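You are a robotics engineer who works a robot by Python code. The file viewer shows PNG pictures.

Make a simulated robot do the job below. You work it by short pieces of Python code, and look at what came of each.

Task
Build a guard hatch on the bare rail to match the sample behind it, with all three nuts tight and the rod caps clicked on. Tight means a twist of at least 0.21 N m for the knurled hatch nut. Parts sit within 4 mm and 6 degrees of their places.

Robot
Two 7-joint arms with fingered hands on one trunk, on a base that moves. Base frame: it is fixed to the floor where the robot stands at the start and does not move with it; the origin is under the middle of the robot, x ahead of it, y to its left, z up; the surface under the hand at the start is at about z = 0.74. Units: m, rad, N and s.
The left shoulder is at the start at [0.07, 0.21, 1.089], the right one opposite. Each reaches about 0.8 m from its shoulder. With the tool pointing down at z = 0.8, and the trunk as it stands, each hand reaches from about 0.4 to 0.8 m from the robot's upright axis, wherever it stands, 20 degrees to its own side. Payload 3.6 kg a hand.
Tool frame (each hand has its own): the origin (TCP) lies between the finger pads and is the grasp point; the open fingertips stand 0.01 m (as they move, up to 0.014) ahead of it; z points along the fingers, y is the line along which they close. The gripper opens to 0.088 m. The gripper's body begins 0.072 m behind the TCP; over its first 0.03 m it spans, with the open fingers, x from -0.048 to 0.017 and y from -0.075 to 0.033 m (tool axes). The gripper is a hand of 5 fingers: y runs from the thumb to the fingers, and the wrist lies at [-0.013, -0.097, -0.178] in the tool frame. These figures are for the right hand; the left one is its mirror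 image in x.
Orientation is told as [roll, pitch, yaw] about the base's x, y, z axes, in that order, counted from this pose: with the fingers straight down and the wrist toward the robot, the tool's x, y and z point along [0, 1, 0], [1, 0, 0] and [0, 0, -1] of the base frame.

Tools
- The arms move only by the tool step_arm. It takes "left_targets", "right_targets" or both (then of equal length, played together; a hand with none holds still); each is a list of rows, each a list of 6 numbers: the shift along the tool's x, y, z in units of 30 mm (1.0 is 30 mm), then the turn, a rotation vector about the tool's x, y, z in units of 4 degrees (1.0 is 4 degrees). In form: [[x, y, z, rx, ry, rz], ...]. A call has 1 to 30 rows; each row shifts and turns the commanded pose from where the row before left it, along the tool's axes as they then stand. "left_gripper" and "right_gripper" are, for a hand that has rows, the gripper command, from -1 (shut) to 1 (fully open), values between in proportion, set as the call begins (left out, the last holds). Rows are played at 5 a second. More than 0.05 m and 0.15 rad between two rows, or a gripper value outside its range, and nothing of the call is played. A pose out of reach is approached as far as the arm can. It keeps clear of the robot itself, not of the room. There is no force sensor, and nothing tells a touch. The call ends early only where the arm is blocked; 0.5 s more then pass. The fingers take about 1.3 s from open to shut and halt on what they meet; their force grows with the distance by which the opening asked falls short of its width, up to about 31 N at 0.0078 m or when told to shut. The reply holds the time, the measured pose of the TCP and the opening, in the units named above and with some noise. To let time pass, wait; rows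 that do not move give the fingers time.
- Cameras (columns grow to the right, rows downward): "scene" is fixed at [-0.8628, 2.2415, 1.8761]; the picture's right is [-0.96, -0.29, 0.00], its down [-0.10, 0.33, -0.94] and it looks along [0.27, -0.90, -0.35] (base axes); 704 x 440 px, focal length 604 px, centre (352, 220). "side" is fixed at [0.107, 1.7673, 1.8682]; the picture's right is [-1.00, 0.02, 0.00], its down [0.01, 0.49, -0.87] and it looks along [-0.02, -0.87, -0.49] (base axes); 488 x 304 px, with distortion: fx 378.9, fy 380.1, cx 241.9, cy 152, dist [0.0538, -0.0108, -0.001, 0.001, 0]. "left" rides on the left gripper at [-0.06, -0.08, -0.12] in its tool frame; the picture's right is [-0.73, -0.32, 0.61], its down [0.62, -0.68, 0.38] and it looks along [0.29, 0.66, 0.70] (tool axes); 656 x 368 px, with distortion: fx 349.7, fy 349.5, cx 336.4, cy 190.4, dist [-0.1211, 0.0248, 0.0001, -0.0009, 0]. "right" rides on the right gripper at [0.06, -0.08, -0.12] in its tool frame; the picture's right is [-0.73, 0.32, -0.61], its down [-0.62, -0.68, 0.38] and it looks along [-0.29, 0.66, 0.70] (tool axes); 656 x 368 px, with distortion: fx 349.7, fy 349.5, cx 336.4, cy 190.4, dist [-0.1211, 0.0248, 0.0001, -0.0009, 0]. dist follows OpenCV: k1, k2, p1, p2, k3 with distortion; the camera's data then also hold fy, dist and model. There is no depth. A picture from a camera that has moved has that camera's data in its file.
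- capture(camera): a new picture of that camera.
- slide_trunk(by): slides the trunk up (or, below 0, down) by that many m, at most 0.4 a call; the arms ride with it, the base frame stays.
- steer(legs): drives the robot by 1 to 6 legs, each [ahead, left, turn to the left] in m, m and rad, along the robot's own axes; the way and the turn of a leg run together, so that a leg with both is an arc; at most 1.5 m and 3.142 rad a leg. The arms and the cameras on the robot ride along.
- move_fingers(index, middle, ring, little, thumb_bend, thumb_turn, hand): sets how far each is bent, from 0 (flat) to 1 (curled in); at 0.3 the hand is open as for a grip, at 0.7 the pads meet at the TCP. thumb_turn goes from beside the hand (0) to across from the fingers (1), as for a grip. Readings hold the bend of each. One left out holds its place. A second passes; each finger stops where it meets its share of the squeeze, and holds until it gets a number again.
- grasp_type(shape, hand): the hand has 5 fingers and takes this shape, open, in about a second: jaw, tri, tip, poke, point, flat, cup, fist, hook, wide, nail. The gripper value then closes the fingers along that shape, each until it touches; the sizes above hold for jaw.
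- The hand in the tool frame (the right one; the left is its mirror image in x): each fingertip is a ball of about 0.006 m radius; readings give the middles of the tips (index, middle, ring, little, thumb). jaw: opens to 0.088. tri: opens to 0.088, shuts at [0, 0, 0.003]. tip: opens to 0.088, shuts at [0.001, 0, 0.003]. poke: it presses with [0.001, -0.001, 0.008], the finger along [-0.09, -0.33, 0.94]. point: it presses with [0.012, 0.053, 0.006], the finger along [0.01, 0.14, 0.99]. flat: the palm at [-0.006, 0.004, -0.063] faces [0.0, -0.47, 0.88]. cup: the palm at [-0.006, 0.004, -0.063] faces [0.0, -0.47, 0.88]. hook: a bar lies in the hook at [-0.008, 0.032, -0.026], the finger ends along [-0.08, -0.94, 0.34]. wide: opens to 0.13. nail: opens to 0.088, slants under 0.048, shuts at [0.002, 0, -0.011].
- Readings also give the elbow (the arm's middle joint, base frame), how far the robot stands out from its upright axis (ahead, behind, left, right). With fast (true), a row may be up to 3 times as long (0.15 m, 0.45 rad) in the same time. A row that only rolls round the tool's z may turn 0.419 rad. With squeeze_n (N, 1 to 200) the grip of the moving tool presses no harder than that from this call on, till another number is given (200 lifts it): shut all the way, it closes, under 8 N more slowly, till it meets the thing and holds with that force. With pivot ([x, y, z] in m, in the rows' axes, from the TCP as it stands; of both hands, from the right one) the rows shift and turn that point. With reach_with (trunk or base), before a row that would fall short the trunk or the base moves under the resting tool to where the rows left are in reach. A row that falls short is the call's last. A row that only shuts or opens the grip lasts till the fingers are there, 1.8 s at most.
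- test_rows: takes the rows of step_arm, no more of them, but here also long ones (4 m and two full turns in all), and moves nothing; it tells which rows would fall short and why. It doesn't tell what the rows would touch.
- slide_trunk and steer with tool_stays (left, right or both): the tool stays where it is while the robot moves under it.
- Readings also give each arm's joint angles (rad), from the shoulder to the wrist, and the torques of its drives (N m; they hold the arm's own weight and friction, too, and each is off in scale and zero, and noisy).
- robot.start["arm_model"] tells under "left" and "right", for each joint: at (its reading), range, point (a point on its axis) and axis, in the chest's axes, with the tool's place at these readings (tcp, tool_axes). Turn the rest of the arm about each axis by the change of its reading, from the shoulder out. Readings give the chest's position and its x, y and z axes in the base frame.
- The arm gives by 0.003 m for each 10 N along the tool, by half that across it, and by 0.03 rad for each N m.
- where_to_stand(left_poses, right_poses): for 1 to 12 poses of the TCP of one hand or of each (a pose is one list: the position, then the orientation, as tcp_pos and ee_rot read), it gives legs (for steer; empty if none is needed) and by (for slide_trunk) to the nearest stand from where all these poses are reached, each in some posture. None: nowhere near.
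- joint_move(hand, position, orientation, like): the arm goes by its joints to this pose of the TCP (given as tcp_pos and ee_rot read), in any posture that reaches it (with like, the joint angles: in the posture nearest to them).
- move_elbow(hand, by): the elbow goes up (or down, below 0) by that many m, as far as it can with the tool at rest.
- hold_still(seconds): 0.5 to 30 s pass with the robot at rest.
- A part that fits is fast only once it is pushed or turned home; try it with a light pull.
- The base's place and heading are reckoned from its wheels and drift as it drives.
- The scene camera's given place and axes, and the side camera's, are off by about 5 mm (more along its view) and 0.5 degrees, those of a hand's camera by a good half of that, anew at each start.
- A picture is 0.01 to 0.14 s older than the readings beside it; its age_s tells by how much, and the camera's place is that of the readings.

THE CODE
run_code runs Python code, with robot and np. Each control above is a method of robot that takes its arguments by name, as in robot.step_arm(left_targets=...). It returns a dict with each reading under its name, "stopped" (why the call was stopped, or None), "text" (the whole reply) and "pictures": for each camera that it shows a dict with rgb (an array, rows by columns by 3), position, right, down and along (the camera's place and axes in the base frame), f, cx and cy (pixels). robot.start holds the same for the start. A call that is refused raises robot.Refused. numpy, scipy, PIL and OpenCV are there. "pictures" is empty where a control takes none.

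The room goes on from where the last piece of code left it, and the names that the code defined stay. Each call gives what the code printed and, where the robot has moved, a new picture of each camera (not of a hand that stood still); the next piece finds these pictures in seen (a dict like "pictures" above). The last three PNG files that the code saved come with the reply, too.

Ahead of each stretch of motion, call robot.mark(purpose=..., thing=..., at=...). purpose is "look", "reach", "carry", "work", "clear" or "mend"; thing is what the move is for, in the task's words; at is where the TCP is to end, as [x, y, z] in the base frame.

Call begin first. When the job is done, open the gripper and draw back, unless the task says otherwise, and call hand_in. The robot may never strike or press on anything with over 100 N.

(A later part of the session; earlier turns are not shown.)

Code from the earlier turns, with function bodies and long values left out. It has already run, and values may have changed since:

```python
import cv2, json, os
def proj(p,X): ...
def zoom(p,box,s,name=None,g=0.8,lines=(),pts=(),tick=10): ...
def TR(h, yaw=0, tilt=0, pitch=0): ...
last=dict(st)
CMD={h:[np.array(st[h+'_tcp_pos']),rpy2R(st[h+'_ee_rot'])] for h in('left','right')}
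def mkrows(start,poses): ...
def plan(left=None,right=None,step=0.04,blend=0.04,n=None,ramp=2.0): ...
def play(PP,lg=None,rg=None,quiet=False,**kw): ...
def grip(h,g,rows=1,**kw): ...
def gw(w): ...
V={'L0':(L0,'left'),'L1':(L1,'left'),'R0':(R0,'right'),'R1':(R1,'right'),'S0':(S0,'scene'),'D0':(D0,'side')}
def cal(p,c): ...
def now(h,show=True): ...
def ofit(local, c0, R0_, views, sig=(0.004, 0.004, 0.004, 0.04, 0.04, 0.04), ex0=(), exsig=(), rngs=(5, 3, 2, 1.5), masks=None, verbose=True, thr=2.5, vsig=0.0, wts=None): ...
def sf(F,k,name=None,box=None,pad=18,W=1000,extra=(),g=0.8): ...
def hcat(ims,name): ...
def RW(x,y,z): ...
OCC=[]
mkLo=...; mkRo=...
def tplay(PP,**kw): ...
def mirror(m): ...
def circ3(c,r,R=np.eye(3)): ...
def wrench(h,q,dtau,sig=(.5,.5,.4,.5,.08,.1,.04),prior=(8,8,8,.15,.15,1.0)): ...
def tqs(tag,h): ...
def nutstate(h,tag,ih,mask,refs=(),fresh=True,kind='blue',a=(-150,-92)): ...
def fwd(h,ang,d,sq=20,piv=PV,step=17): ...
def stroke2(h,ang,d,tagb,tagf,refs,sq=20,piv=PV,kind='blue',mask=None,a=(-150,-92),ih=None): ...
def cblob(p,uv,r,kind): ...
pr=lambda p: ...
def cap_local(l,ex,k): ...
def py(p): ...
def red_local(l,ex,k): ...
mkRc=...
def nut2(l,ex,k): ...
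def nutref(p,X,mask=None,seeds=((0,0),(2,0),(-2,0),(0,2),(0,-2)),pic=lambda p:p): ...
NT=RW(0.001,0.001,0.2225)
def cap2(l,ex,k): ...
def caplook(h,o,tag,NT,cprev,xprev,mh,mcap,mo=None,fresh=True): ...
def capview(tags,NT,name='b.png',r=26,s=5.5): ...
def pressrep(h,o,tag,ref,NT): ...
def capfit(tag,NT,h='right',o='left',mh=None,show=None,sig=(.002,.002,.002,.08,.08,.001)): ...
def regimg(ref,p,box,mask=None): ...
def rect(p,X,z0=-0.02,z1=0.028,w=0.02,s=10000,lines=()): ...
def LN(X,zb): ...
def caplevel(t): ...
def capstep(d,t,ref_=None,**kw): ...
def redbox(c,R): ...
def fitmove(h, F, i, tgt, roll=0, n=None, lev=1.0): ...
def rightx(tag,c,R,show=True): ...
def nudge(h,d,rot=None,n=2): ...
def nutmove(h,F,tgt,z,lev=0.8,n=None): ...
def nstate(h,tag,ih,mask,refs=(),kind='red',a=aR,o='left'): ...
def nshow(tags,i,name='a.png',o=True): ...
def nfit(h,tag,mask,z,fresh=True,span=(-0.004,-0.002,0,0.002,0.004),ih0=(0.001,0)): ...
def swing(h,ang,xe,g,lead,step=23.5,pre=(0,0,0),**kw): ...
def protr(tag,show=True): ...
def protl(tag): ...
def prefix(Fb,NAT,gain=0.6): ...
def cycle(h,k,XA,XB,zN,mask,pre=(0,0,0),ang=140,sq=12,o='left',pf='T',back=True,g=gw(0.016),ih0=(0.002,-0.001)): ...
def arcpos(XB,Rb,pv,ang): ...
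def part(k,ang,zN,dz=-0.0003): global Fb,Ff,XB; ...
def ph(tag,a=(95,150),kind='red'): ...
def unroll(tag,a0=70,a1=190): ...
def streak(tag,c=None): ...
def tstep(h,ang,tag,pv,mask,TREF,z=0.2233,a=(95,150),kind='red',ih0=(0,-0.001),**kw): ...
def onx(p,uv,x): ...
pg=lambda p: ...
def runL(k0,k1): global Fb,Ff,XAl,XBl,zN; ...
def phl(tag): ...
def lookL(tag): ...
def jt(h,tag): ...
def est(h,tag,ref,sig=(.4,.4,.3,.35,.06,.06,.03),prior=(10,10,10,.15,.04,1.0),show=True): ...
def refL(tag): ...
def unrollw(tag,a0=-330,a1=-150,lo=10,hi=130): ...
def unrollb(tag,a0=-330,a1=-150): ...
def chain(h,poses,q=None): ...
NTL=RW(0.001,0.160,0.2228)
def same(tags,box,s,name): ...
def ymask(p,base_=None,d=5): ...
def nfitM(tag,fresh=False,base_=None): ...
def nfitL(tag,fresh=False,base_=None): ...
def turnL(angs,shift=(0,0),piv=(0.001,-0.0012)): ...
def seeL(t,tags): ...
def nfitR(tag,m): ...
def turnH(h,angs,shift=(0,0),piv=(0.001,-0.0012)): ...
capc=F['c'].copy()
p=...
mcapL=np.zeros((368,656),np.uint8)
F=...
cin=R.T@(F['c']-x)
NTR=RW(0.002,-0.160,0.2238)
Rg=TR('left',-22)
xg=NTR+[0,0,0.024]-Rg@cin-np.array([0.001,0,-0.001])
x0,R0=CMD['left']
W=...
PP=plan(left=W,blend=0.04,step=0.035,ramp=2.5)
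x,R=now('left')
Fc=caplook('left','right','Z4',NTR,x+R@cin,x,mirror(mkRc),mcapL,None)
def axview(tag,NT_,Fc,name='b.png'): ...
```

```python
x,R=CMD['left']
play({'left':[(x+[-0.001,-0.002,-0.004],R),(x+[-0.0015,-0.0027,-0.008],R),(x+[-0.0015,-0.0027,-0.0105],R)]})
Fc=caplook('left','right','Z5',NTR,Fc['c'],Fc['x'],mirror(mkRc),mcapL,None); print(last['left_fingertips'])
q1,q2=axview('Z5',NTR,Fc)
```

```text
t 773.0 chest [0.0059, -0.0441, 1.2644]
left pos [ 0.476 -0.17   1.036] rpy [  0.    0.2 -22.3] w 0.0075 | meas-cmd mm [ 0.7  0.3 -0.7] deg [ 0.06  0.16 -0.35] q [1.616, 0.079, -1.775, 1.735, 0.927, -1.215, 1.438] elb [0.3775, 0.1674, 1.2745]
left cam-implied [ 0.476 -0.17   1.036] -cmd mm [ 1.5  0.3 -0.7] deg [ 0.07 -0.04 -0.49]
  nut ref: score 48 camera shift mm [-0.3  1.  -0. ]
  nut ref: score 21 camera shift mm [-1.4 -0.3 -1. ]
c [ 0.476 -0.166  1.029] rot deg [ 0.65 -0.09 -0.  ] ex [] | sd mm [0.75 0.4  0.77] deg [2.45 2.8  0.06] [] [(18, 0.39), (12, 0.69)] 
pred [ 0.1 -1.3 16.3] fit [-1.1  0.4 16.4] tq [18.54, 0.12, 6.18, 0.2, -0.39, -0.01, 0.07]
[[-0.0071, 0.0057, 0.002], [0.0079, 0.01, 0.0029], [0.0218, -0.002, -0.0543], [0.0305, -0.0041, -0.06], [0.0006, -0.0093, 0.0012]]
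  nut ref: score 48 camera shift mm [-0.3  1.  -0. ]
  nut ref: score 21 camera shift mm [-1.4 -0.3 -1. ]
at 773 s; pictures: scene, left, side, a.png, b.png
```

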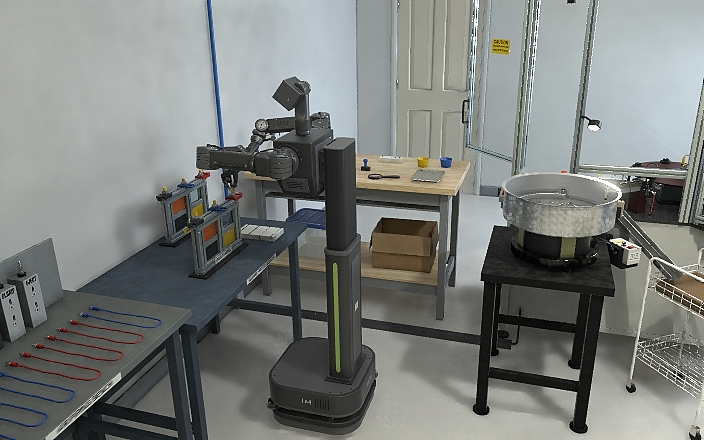

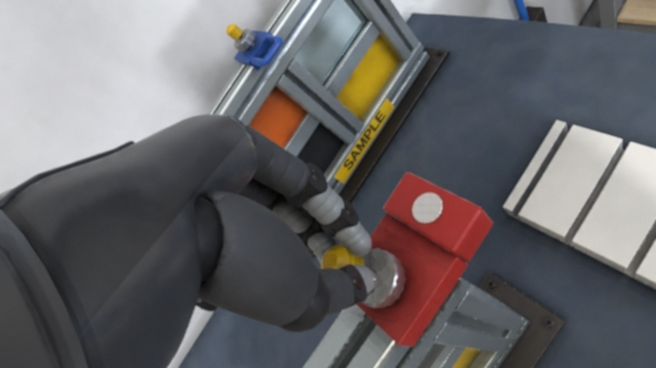

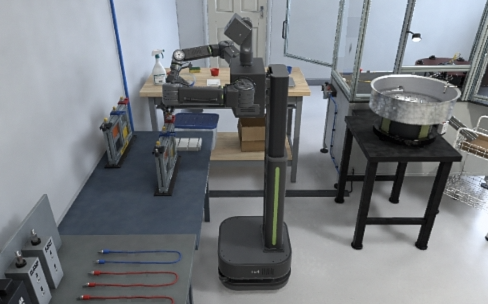

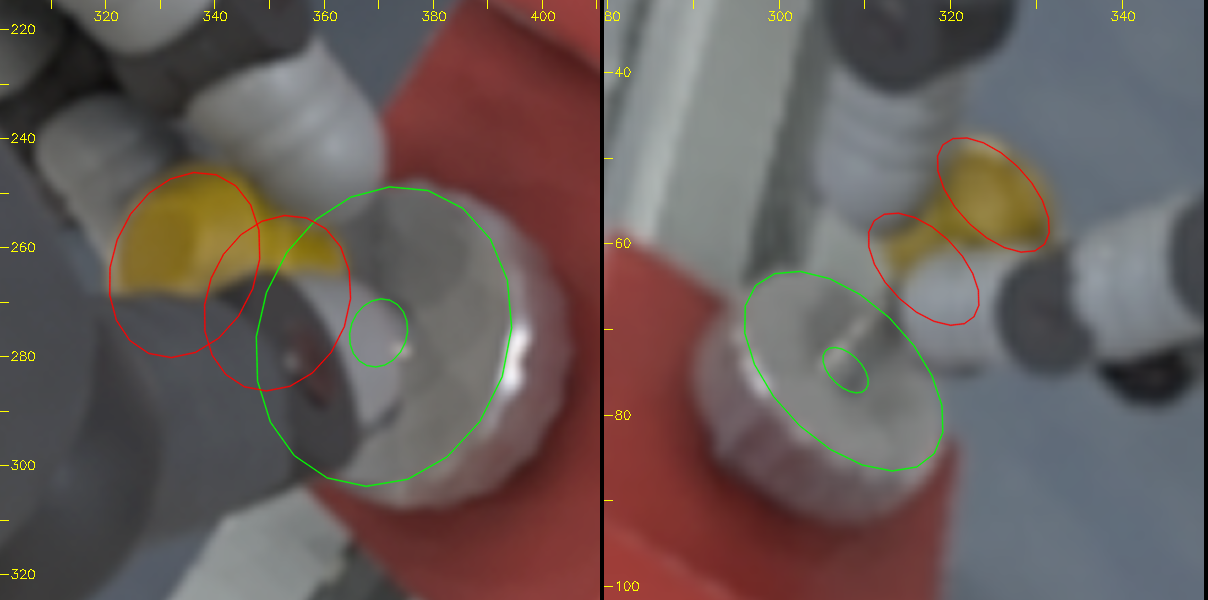

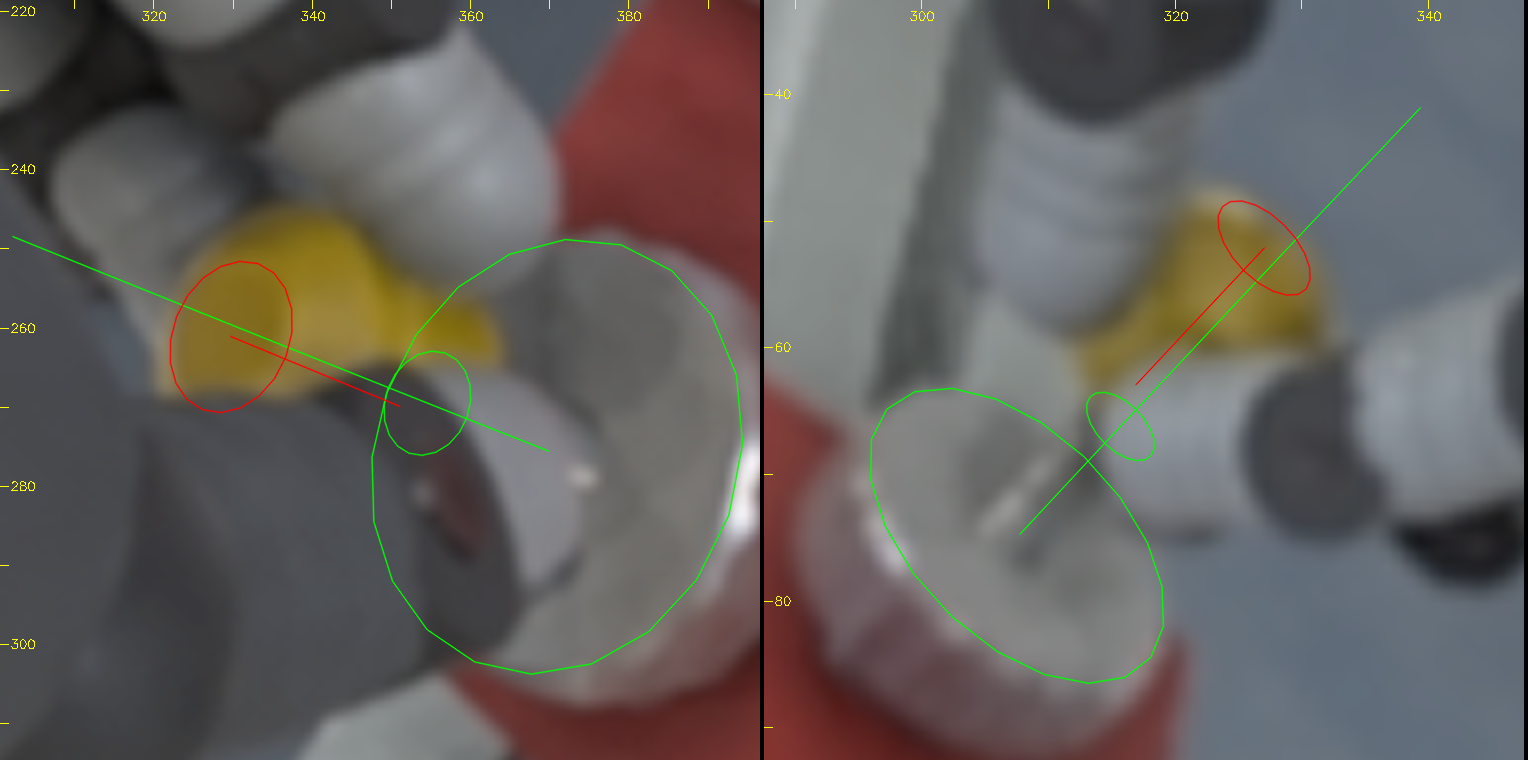

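```python
robot.mark(purpose='work',thing='rod cap',at=[0.476,-0.170,1.021])
x,R=CMD['left']
play({'left':[(x+[0.0005,-0.0003,-0.002],R),(x+[0.0005,-0.0003,-0.005],R),(x+[0.0004,-0.0003,-0.008],R),(x+[0.0004,-0.0003,-0.0095],R)]},squeeze_n=10)
Fc=caplook('left','right','Z6',NTR,Fc['c'],Fc['x'],mirror(mkRc),mcapL,None)
print(last['left_fingertips']); w=wrench('left',last['left_joint angles'],tqs('Z6l','left')-tqs('Z5l','left'))
```

```text
t 774.1 chest [0.0054, -0.0434, 1.2651]
left pos [ 0.476 -0.169  1.029] rpy [  0.    0.2 -22.3] w 0.0064 | meas-cmd mm [0.9 1.5 1.5] deg [ 0.06  0.16 -0.35] q [1.618, 0.073, -1.798, 1.73, 0.92, -1.197, 1.454] elb [0.3779, 0.1639, 1.2708]
left cam-implied [ 0.476 -0.169  1.027] -cmd mm [0.9 2.1 0. ] deg [ 0.04  0.04 -0.41]
  nut ref: score 58 camera shift mm [ 0.6 -0.5  0.3]
  nut ref: score 15 camera shift mm [ 0.5 -0.7 -0.7]
c [ 0.477 -0.167  1.02 ] rot deg [0.37 0.24 0.  ] ex [] | sd mm [0.88 0.37 0.94] deg [2.36 2.79 0.06] [] [(19, 0.2), (8, 0.9)] 
pred [-1.3  2.   7.7] fit [-1.   0.3  8. ] tq [18.45, 0.25, 6.26, -0.32, -0.4, 0.03, 0.06]
[[-0.0073, 0.0056, 0.0029], [0.0064, 0.0101, 0.0022], [0.0218, -0.002, -0.0543], [0.0305, -0.0041, -0.06], [0.0006, -0.0093, 0.0012]]
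hand exerts F [ 0.6 -0.2 -0.3] M [-0.    0.06 -0.03] sd [0.9  0.94 1.05 0.14 0.13 0.09]
at 774 s; pictures: scene, left, side, a.png
```

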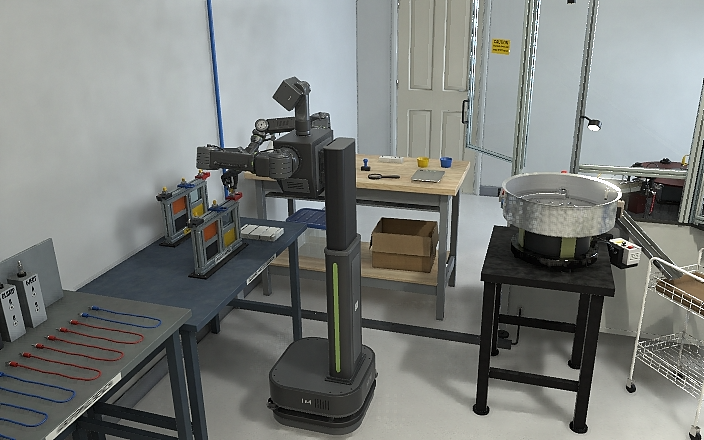

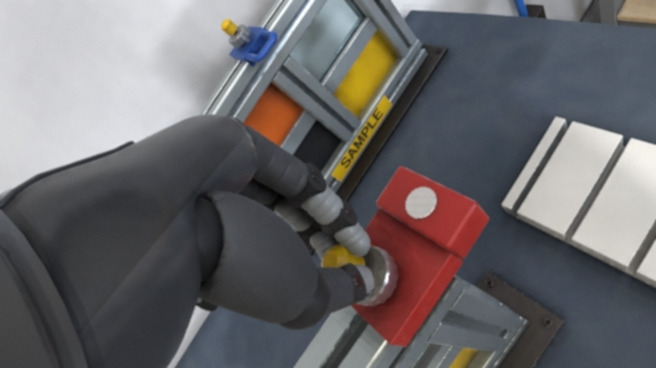

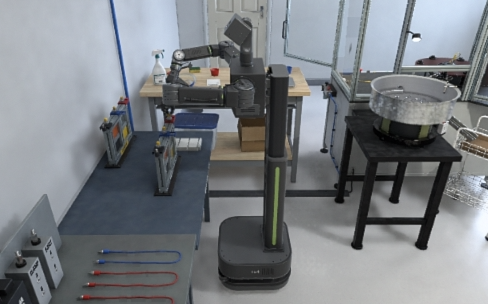

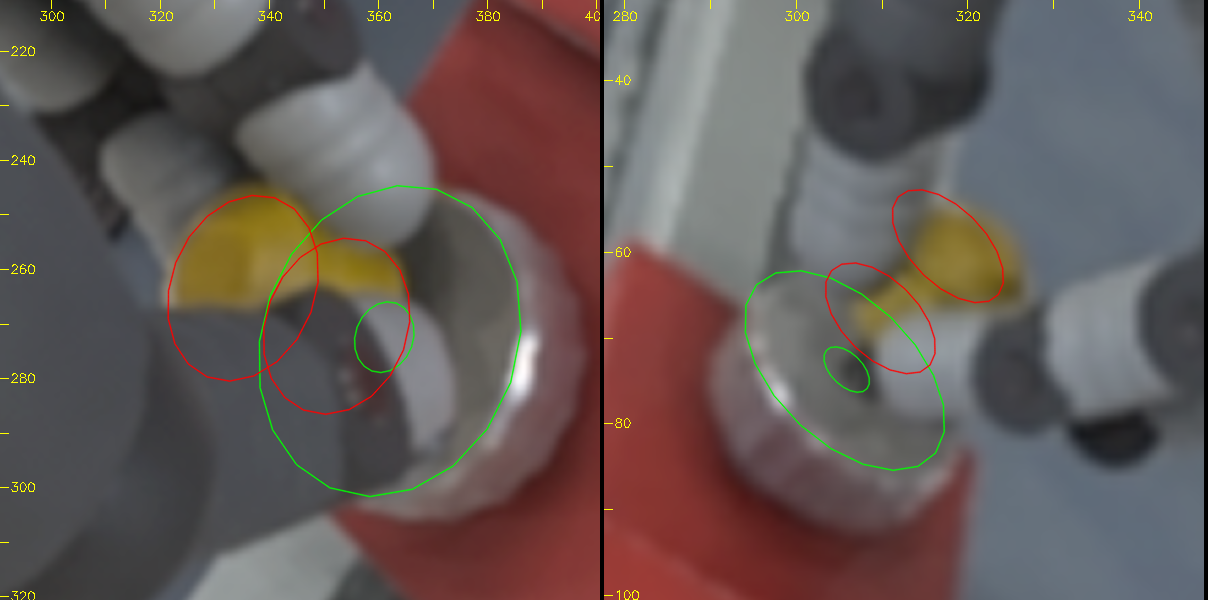

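```python
nudge('left',[0,0,-8],n=3)
Fc=caplook('left','right','Z7',NTR,NTR+[0,0,0.004],now('left')[0],mirror(mkRc),mcapL,None)
print(last['left_fingertips']); w=wrench('left',last['left_joint angles'],tqs('Z7l','left')-tqs('Z5l','left'))
```

```text
t 775.0 chest [0.0045, -0.0435, 1.264]
left pos [ 0.475 -0.169  1.022] rpy [ -0.1  -0.2 -22.6] w 0.0072 | meas-cmd mm [0.2 1.8 3.2] deg [-0.17 -0.12 -0.63] q [1.604, 0.072, -1.803, 1.723, 0.904, -1.19, 1.456] elb [0.3792, 0.1663, 1.2719]
left cam-implied [ 0.476 -0.17   1.023] -cmd mm [0.3 1.  3.6] deg [-0.   -0.11 -0.42]
left cam-implied [ 0.476 -0.17   1.023] -cmd mm [0.3 1.  3.6] deg [-0.   -0.11 -0.42]
  nut ref: score 46 camera shift mm [ 0.4 -0.   0.3]
  nut ref: score 24 camera shift mm [-1.1 -0.5 -1.2]
c [ 0.477 -0.167  1.017] rot deg [1.17 0.39 0.  ] ex [] | sd mm [0.68 0.35 0.67] deg [2.33 2.75 0.06] [] [(21, 0.31), (14, 0.51)] 
pred [0. 0. 4.] fit [-0.2 -0.1  4.4] tq [13.74, 1.41, 3.15, -0.07, 0.16, -0.13, -0.07]
[[-0.0073, 0.0057, 0.0022], [0.0082, 0.0095, 0.0041], [0.0218, -0.002, -0.0543], [0.0305, -0.0041, -0.06], [0.0006, -0.0093, 0.0012]]
hand exerts F [  2.2  -0.2 -10.4] M [-0.1   0.07 -0.17] sd [0.91 0.95 1.06 0.14 0.13 0.09]
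at 775 s; pictures: scene, left, side, a.png
```

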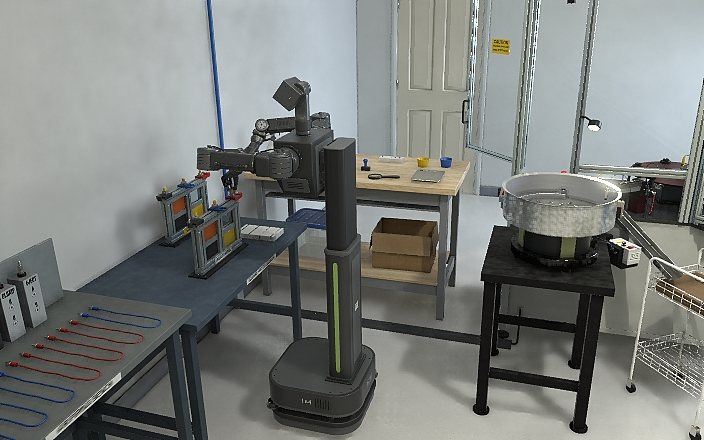

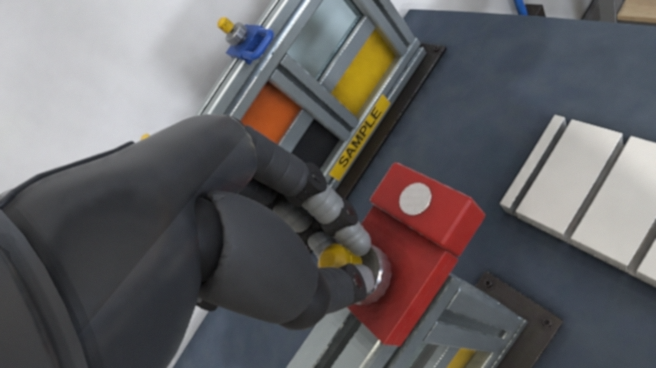

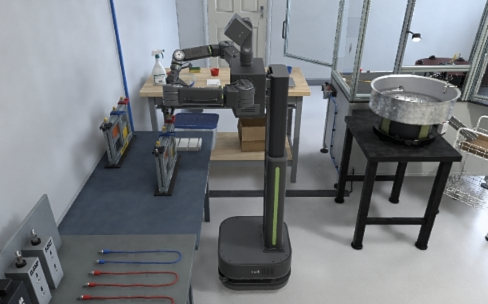

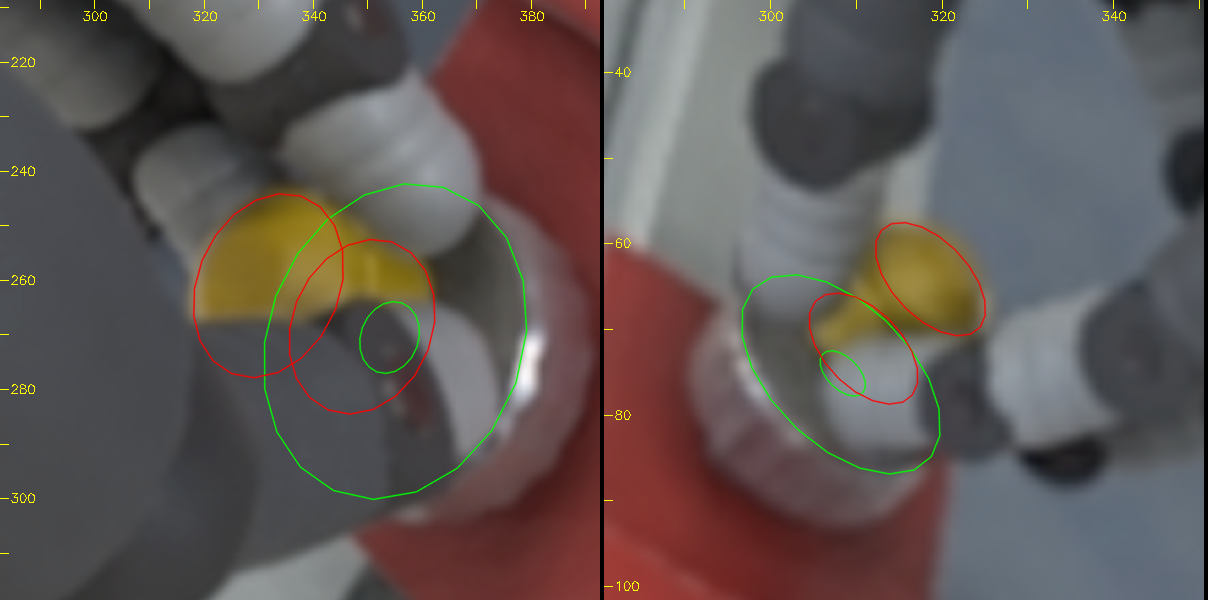

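```python
nudge('left',[-0.3,0,-2.5],n=1)
Fc=caplook('left','right','Z8',NTR,NTR+[0,0,0.0035],now('left')[0],mirror(mkRc),mcapL,None)
print(last['left_fingertips']); w=wrench('left',last['left_joint angles'],tqs('Z8l','left')-tqs('Z5l','left'))
same(['Z6r','Z7r','Z8r'],(285,45,337,100),9,'b.png')
```

```text
t 775.5 chest [0.0046, -0.0435, 1.264]
left pos [ 0.474 -0.169  1.022] rpy [ -0.1  -0.3 -22.6] w 0.0069 | meas-cmd mm [-0.6  2.1  5.5] deg [-0.21 -0.22 -0.63] q [1.602, 0.075, -1.806, 1.726, 0.897, -1.189, 1.459] elb [0.3779, 0.1677, 1.2665]
left cam-implied [ 0.475 -0.169  1.022] -cmd mm [0.1 1.6 4.9] deg [-0.16 -0.16 -0.4 ]
left cam-implied [ 0.475 -0.169  1.022] -cmd mm [0.1 1.6 4.9] deg [-0.16 -0.16 -0.4 ]
  nut ref: score 42 camera shift mm [0.4 0.1 0.3]
  nut ref: score 24 camera shift mm [-1.3 -0.4 -1.2]
c [ 0.478 -0.167  1.016] rot deg [1.07 0.48 0.  ] ex [] | sd mm [0.68 0.42 0.64] deg [2.54 2.76 0.06] [] [(22, 0.46), (12, 0.46)] 
pred [0.  0.  3.5] fit [0.  0.4 3.6] tq [11.48, 1.06, 1.87, 1.09, 0.64, -0.3, -0.02]
[[-0.0071, 0.006, 0.0029], [0.0082, 0.0095, 0.0041], [0.0218, -0.002, -0.0543], [0.0305, -0.0041, -0.06], [-0.0009, -0.0086, 0.0023]]
hand exerts F [  0.5   0.1 -13.9] M [-0.09 -0.03 -0.03] sd [0.91 0.95 1.06 0.14 0.13 0.09]
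at 776 s; pictures: scene, side, a.png, b.png
```

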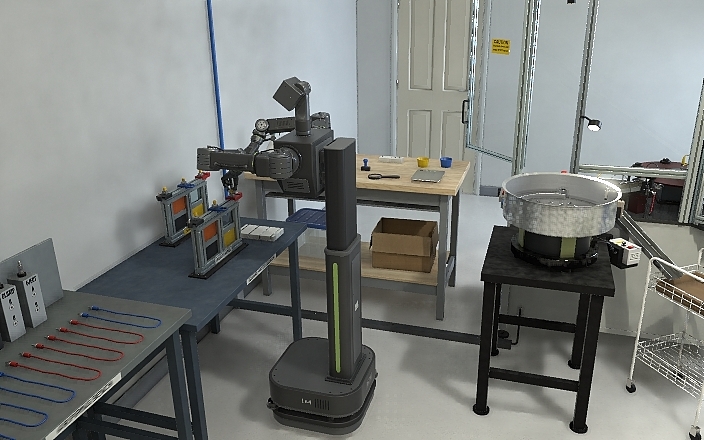

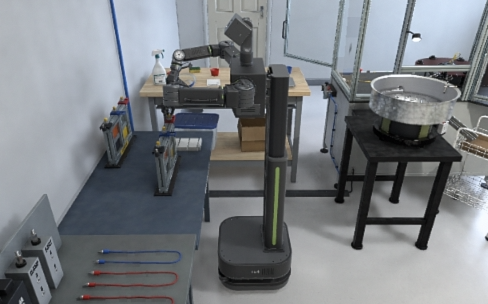

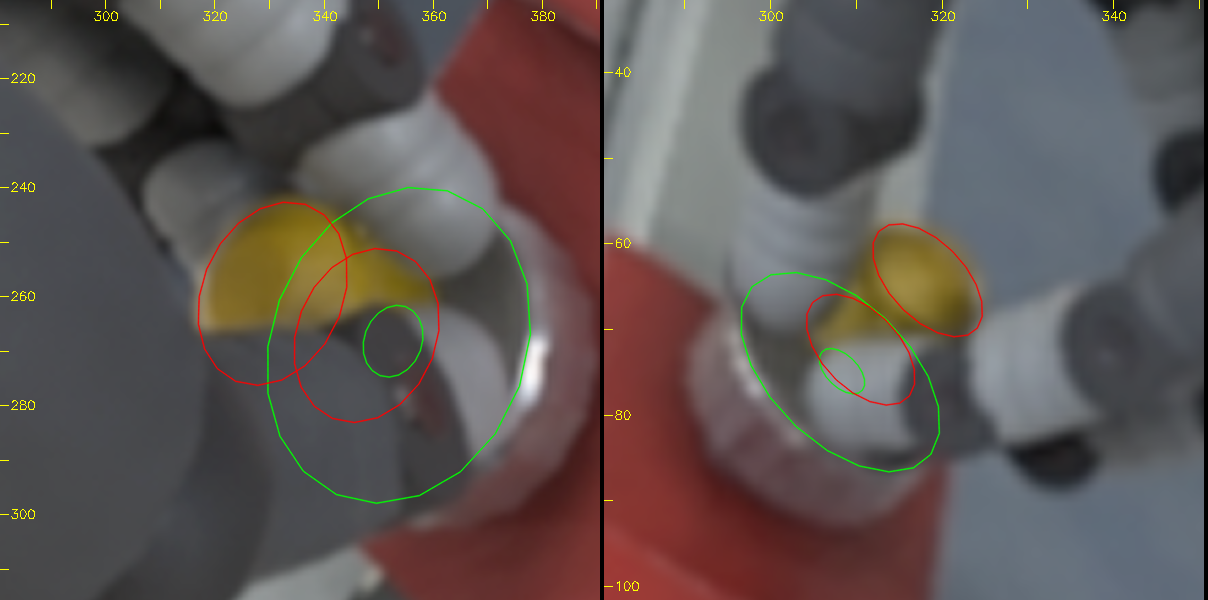

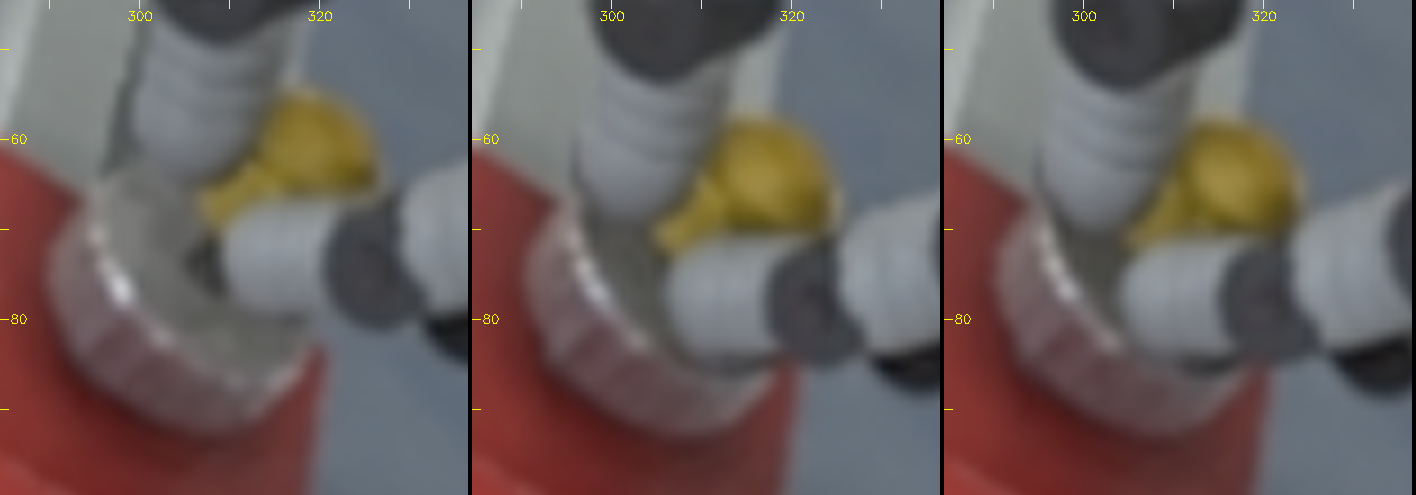

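```python
x,R=CMD['left']
play({'left':[(x+[0,0,0.003],R),(x+[0.0003,0,0.0068],R),(x+[0.0003,0,0.0095],R)]},lg=-1,squeeze_n=2.5)
Fc=caplook('left','right','Z9',NTR,NTR+[0,0,0.0036],now('left')[0],mirror(mkRc),mcapL,None)
print(last['left_fingertips']); w=wrench('left',last['left_joint angles'],tqs('Z9l','left')-tqs('Z5l','left'))
same(['Z7r','Z8r','Z9r'],(285,45,337,100),9,'b.png')
```

```text
t 776.7 chest [0.0054, -0.0433, 1.2642]
left pos [ 0.476 -0.17   1.024] rpy [ -0.1   0.2 -22.5] w 0.0057 | meas-cmd mm [ 0.7  1.3 -2.5] deg [ 0.01  0.18 -0.52] q [1.607, 0.073, -1.798, 1.726, 0.909, -1.197, 1.454] elb [0.3797, 0.1682, 1.2672]
left cam-implied [ 0.476 -0.17   1.024] -cmd mm [ 0.7  0.6 -2. ] deg [ 0.03  0.05 -0.48]
left cam-implied [ 0.476 -0.17   1.024] -cmd mm [ 0.7  0.6 -2. ] deg [ 0.03  0.05 -0.48]
  nut ref: score 48 camera shift mm [0.5 0.7 0.5]
  nut ref: score 27 camera shift mm [-1.3 -0.5 -1.3]
c [ 0.477 -0.167  1.016] rot deg [0.3  0.28 0.  ] ex [] | sd mm [0.68 0.32 0.67] deg [2.31 2.73 0.06] [] [(21, 0.45), (15, 0.52)] 
pred [ 0.  -0.   3.6] fit [-0.4  0.1  3.8] tq [20.41, 0.66, 7.21, 0.51, -0.41, 0.14, 0.08]
[[-0.0078, 0.0075, 0.0023], [0.0071, 0.0113, 0.0038], [0.0214, -0.0054, -0.0519], [0.0305, -0.0062, -0.057], [0.0, -0.0096, 0.0029]]
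hand exerts F [-1.2  1.2  4.1] M [-0.09  0.1  -0.08] sd [0.91 0.95 1.06 0.14 0.13 0.09]
at 777 s; pictures: scene, left, side, a.png, b.png
```

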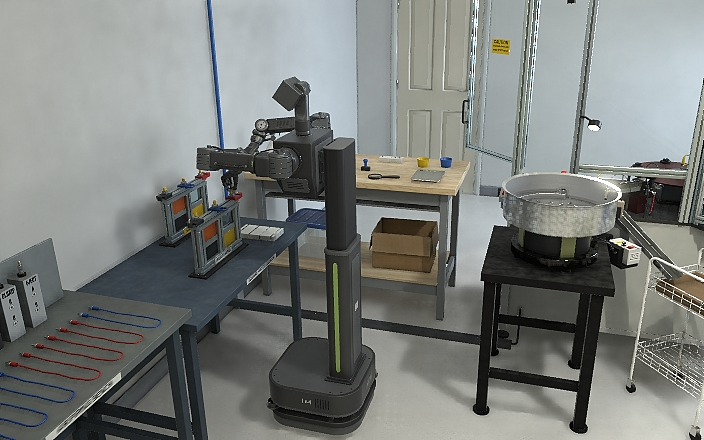

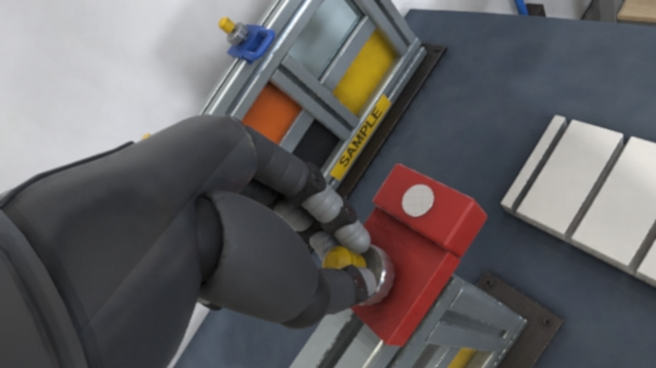

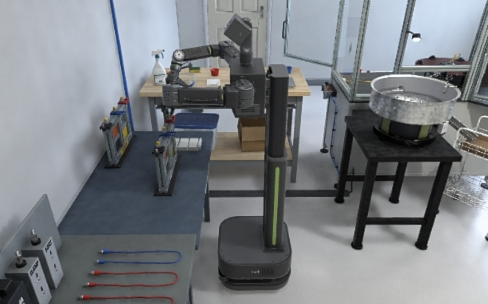

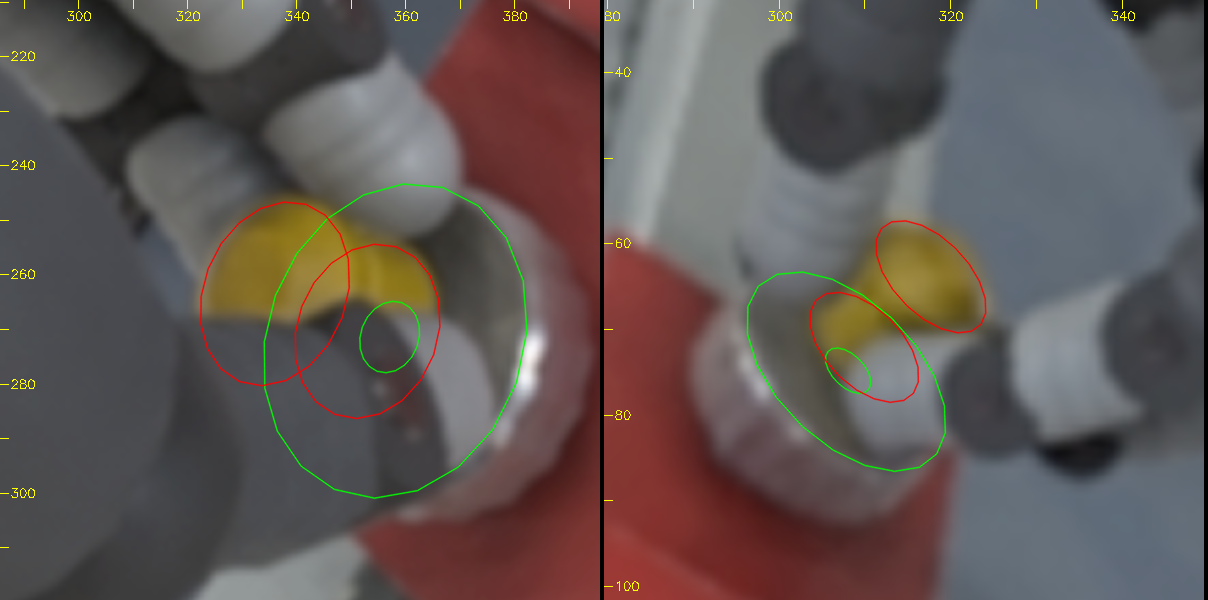

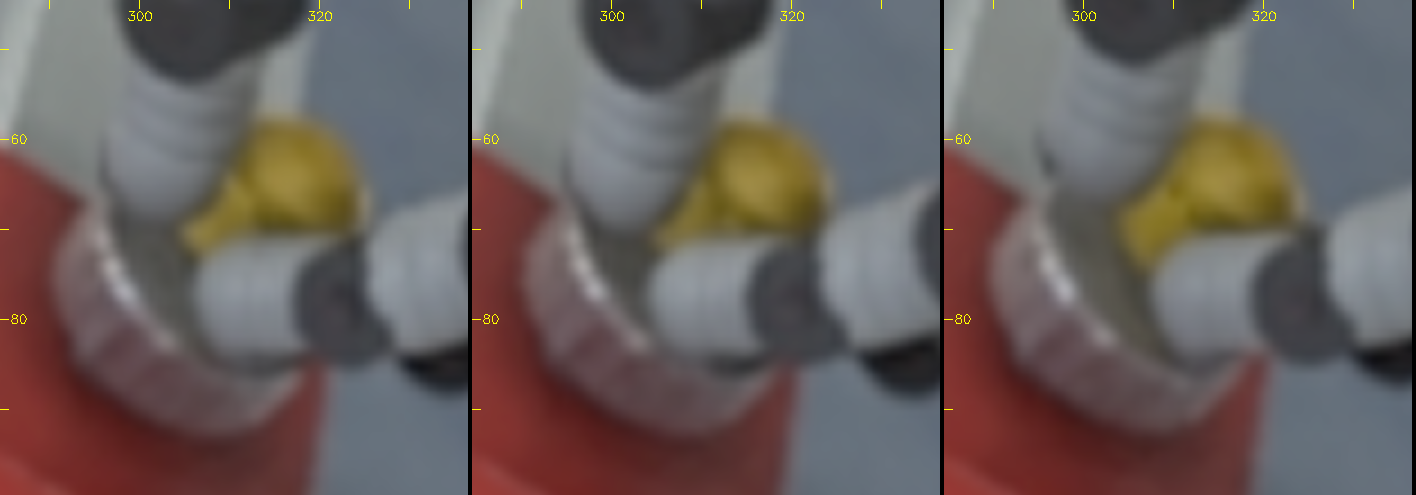

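```python
robot.mark(purpose='clear',thing='rod cap',at=[0.40,0.05,1.13])
grip('left',gw(0.05),squeeze_n=10)
Fc=caplook('left','right','Z10',NTR,NTR+[0,0,0.0036],now('left')[0],mirror(mkRc),None,None)
print(last['left_fingertips']); w=wrench('left',last['left_joint angles'],tqs('Z9l','left')-tqs('Z10l','left'))
same(['Z7r','Z9r','Z10r'],(285,45,337,100),9,'b.png')
```

```text
t 778.4 chest [0.005, -0.0434, 1.2642]
left pos [ 0.476 -0.17   1.024] rpy [ -0.1   0.2 -22.5] w 0.0521 | meas-cmd mm [ 0.4  1.1 -2. ] deg [ 0.01  0.18 -0.52] q [1.607, 0.073, -1.796, 1.726, 0.911, -1.197, 1.452] elb [0.3797, 0.1682, 1.2672]
left cam-implied [ 0.476 -0.17   1.025] -cmd mm [ 0.5  0.5 -1.5] deg [ 0.03  0.06 -0.52]
left cam-implied [ 0.476 -0.17   1.025] -cmd mm [ 0.5  0.5 -1.5] deg [ 0.03  0.06 -0.52]
  nut ref: score 52 camera shift mm [0.5 0.7 0.5]
  nut ref: score 21 camera shift mm [-1.  -0.4 -1. ]
c [ 0.477 -0.167  1.017] rot deg [ 0.39 -0.86 -0.  ] ex [] | sd mm [0.39 0.24 0.46] deg [1.72 2.31 0.06] [] [(46, 0.2), (24, 0.2)] 
pred [ 0.  -0.   3.6] fit [-0.3 -0.2  4.5] tq [19.1, 0.69, 6.32, -0.01, -0.36, 0.02, 0.04]
[[-0.0064, 0.0308, 0.0027], [0.007, 0.0309, 0.0025], [0.0206, -0.0062, -0.0475], [0.0311, -0.007, -0.0534], [-0.0001, -0.0329, 0.0026]]
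hand exerts F [-1.2  0.5  3.2] M [-0.04  0.01  0.  ] sd [0.91 0.95 1.06 0.14 0.13 0.09]
at 778 s; pictures: scene, left, side, a.png, b.png
```

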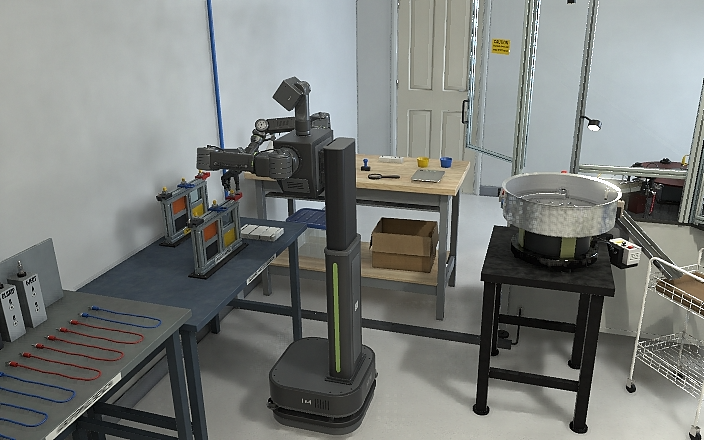

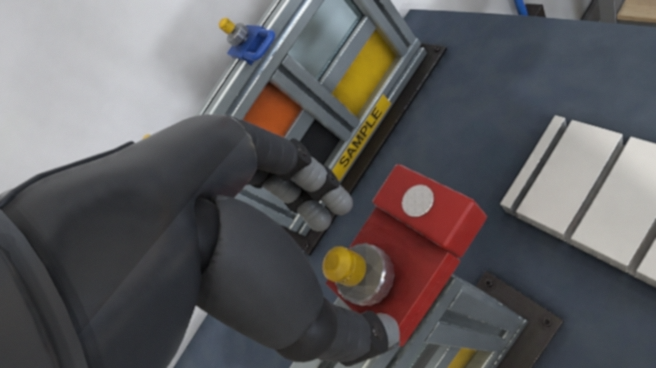

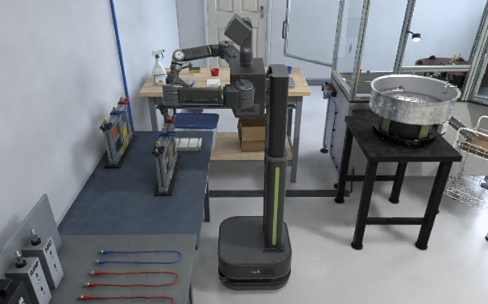

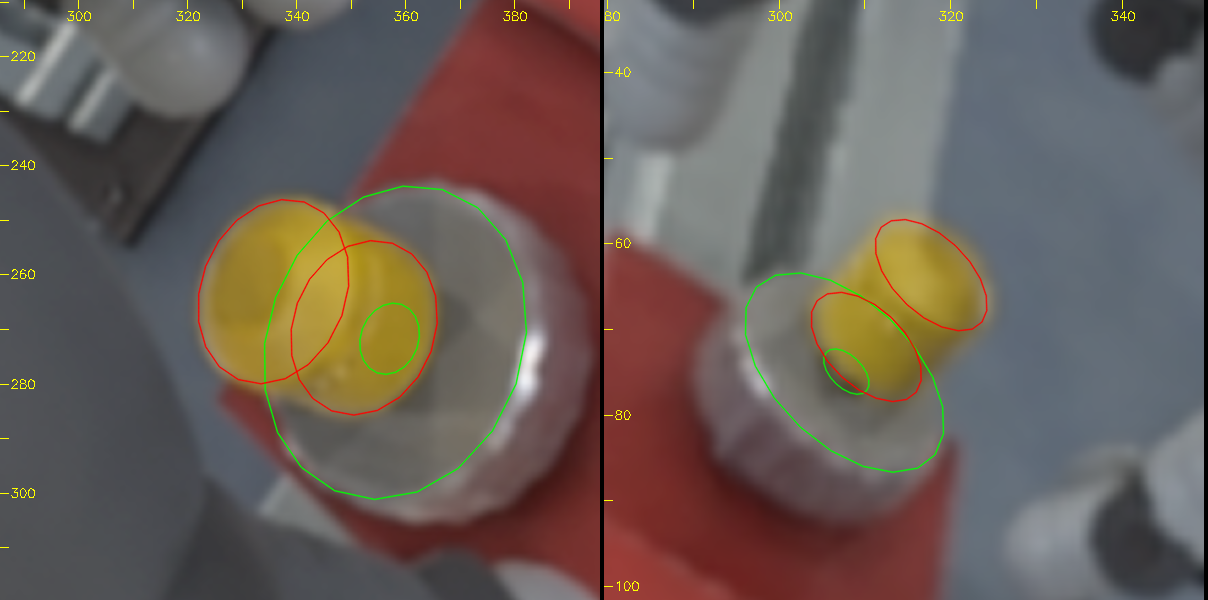

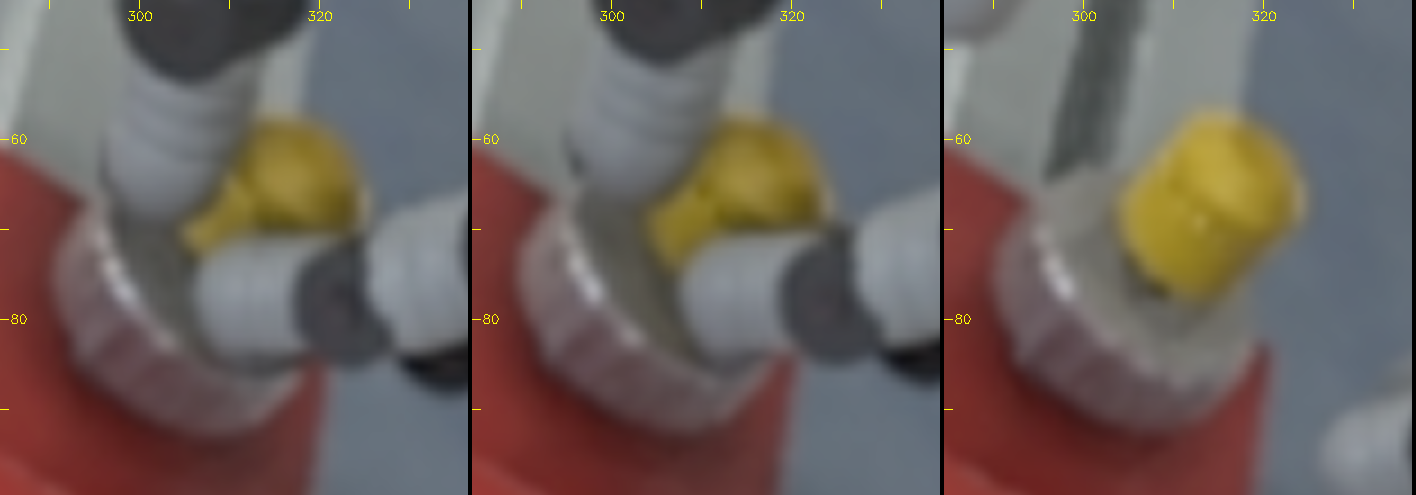

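```python
def seat(tag,NT_,mask=None,mc=None):
    p=cal(*V[tag]); OCC[:]=[]; m=ymask(p,mask)
    q,Fn=nutref(p,NT_,m)
    out=[]
    for z0 in(0.003,0.0045,0.006):
        F=ofit(cap2,NT_+[0,0,z0],np.eye(3),[py(q)],masks=[mc],sig=(.0001,.0001,.003,.002,.002,.001),rngs=(3,2,1.5),thr=1.5,verbose=False); out.append(np.round((F['c']-NT_)[2]*1e3,2))
    print(tag,'cap bottom over nut',out); return q,F
for t,N_,m,mc in(('K7l',NTL,mirror(mkRc),mcapL),('K8l',NTL,mirror(mkRc),mcapL),('K9l',NTL,mirror(mkRc),mcapL),('K10l',NTL,mirror(mkRc),mcapL),('K11l',NTL,mkLo,None),('X0l',NTL,mkLo,None),('X6l',NTL,mkLo,None),('Z7l',NTR,mirror(mkRc),mcapL),('Z8l',NTR,mirror(mkRc),mcapL),('Z9l',NTR,mirror(mkRc),mcapL),('Z10l',NTR,None,None),('W1r',NT,mkRo,None),('W9r',NT,mkRo,None),('X0r',NT,None,None),('rA',NT,None,None),('K11l',NT,None,None),('X6l',NT,None,None)):
    try: seat(t,N_,m,mc)
    except Exception as e: print(t,'fail',e)
hcat([zoom(cal(*V[t]),(310,225,410,320),5) for t in('K11l','Z9l','Z10l')],'a.png')
```

```text
nut ref: score 56 camera shift mm [-0.2 -0.  -0.1]
K7l cap bottom over nut [np.float64(5.76), np.float64(5.79), np.float64(5.83)]
  nut ref: score 53 camera shift mm [ 0.5 -0.6  0.5]
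K8l cap bottom over nut [np.float64(5.17), np.float64(5.19), np.float64(5.23)]
  nut ref: score 52 camera shift mm [ 0.3 -0.5  0.3]
K9l cap bottom over nut [np.float64(3.66), np.float64(3.68), np.float64(3.72)]
  nut ref: score 51 camera shift mm [0.6 0.5 0.3]
K10l cap bottom over nut [np.float64(3.57), np.float64(3.55), np.float64(3.59)]
  nut ref: score 49 camera shift mm [-0.4 -0.7 -0.1]
K11l cap bottom over nut [np.float64(3.87), np.float64(3.88), np.float64(3.89)]
  nut ref: score 53 camera shift mm [0.3 0.6 0. ]
X0l cap bottom over nut [np.float64(3.87), np.float64(3.88), np.float64(3.9)]
  nut ref: score 58 camera shift mm [-0.4 -0.5  0.2]
X6l cap bottom over nut [np.float64(4.16), np.float64(4.18), np.float64(4.18)]
  nut ref: score 46 camera shift mm [ 0.4 -0.   0.3]
Z7l cap bottom over nut [np.float64(4.02), np.float64(4.03), np.float64(4.08)]
  nut ref: score 42 camera shift mm [0.4 0.1 0.3]
Z8l cap bottom over nut [np.float64(3.65), np.float64(3.64), np.float64(3.74)]
  nut ref: score 48 camera shift mm [0.5 0.7 0.5]
Z9l cap bottom over nut [np.float64(3.12), np.float64(3.14), np.float64(3.2)]
  nut ref: score 70 camera shift mm [0.5 0.6 0.5]
Z10l cap bottom over nut [np.float64(3.79), np.float64(3.8), np.float64(3.82)]
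  nut ref: score 31 camera shift mm [-1.2  0.  -0.9]
W1r cap bottom over nut [np.float64(4.71), np.float64(5.7), np.float64(5.9)]
  nut ref: score 26 camera shift mm [-1.7 -0.7 -0.8]
W9r cap bottom over nut [np.float64(3.93), np.float64(6.32), np.float64(6.33)]
  nut ref: score 30 camera shift mm [-1.6  0.3 -0.7]
X0r cap bottom over nut [np.float64(6.31), np.float64(6.51), np.float64(6.64)]
  nut ref: score 23 camera shift mm [-1.4  0.  -0.7]
rA cap bottom over nut [np.float64(5.86), np.float64(6.01), np.float64(6.11)]
  nut ref: score 33 camera shift mm [-1.2 -0.2 -0.5]
K11l cap bottom over nut [np.float64(4.49), np.float64(4.52), np.float64(4.55)]
  nut ref: score 24 camera shift mm [-1.   0.1 -0.6]
X6l cap bottom over nut [np.float64(4.71), np.float64(4.76), np.float64(4.81)]
at 778 s; pictures: a.png
```

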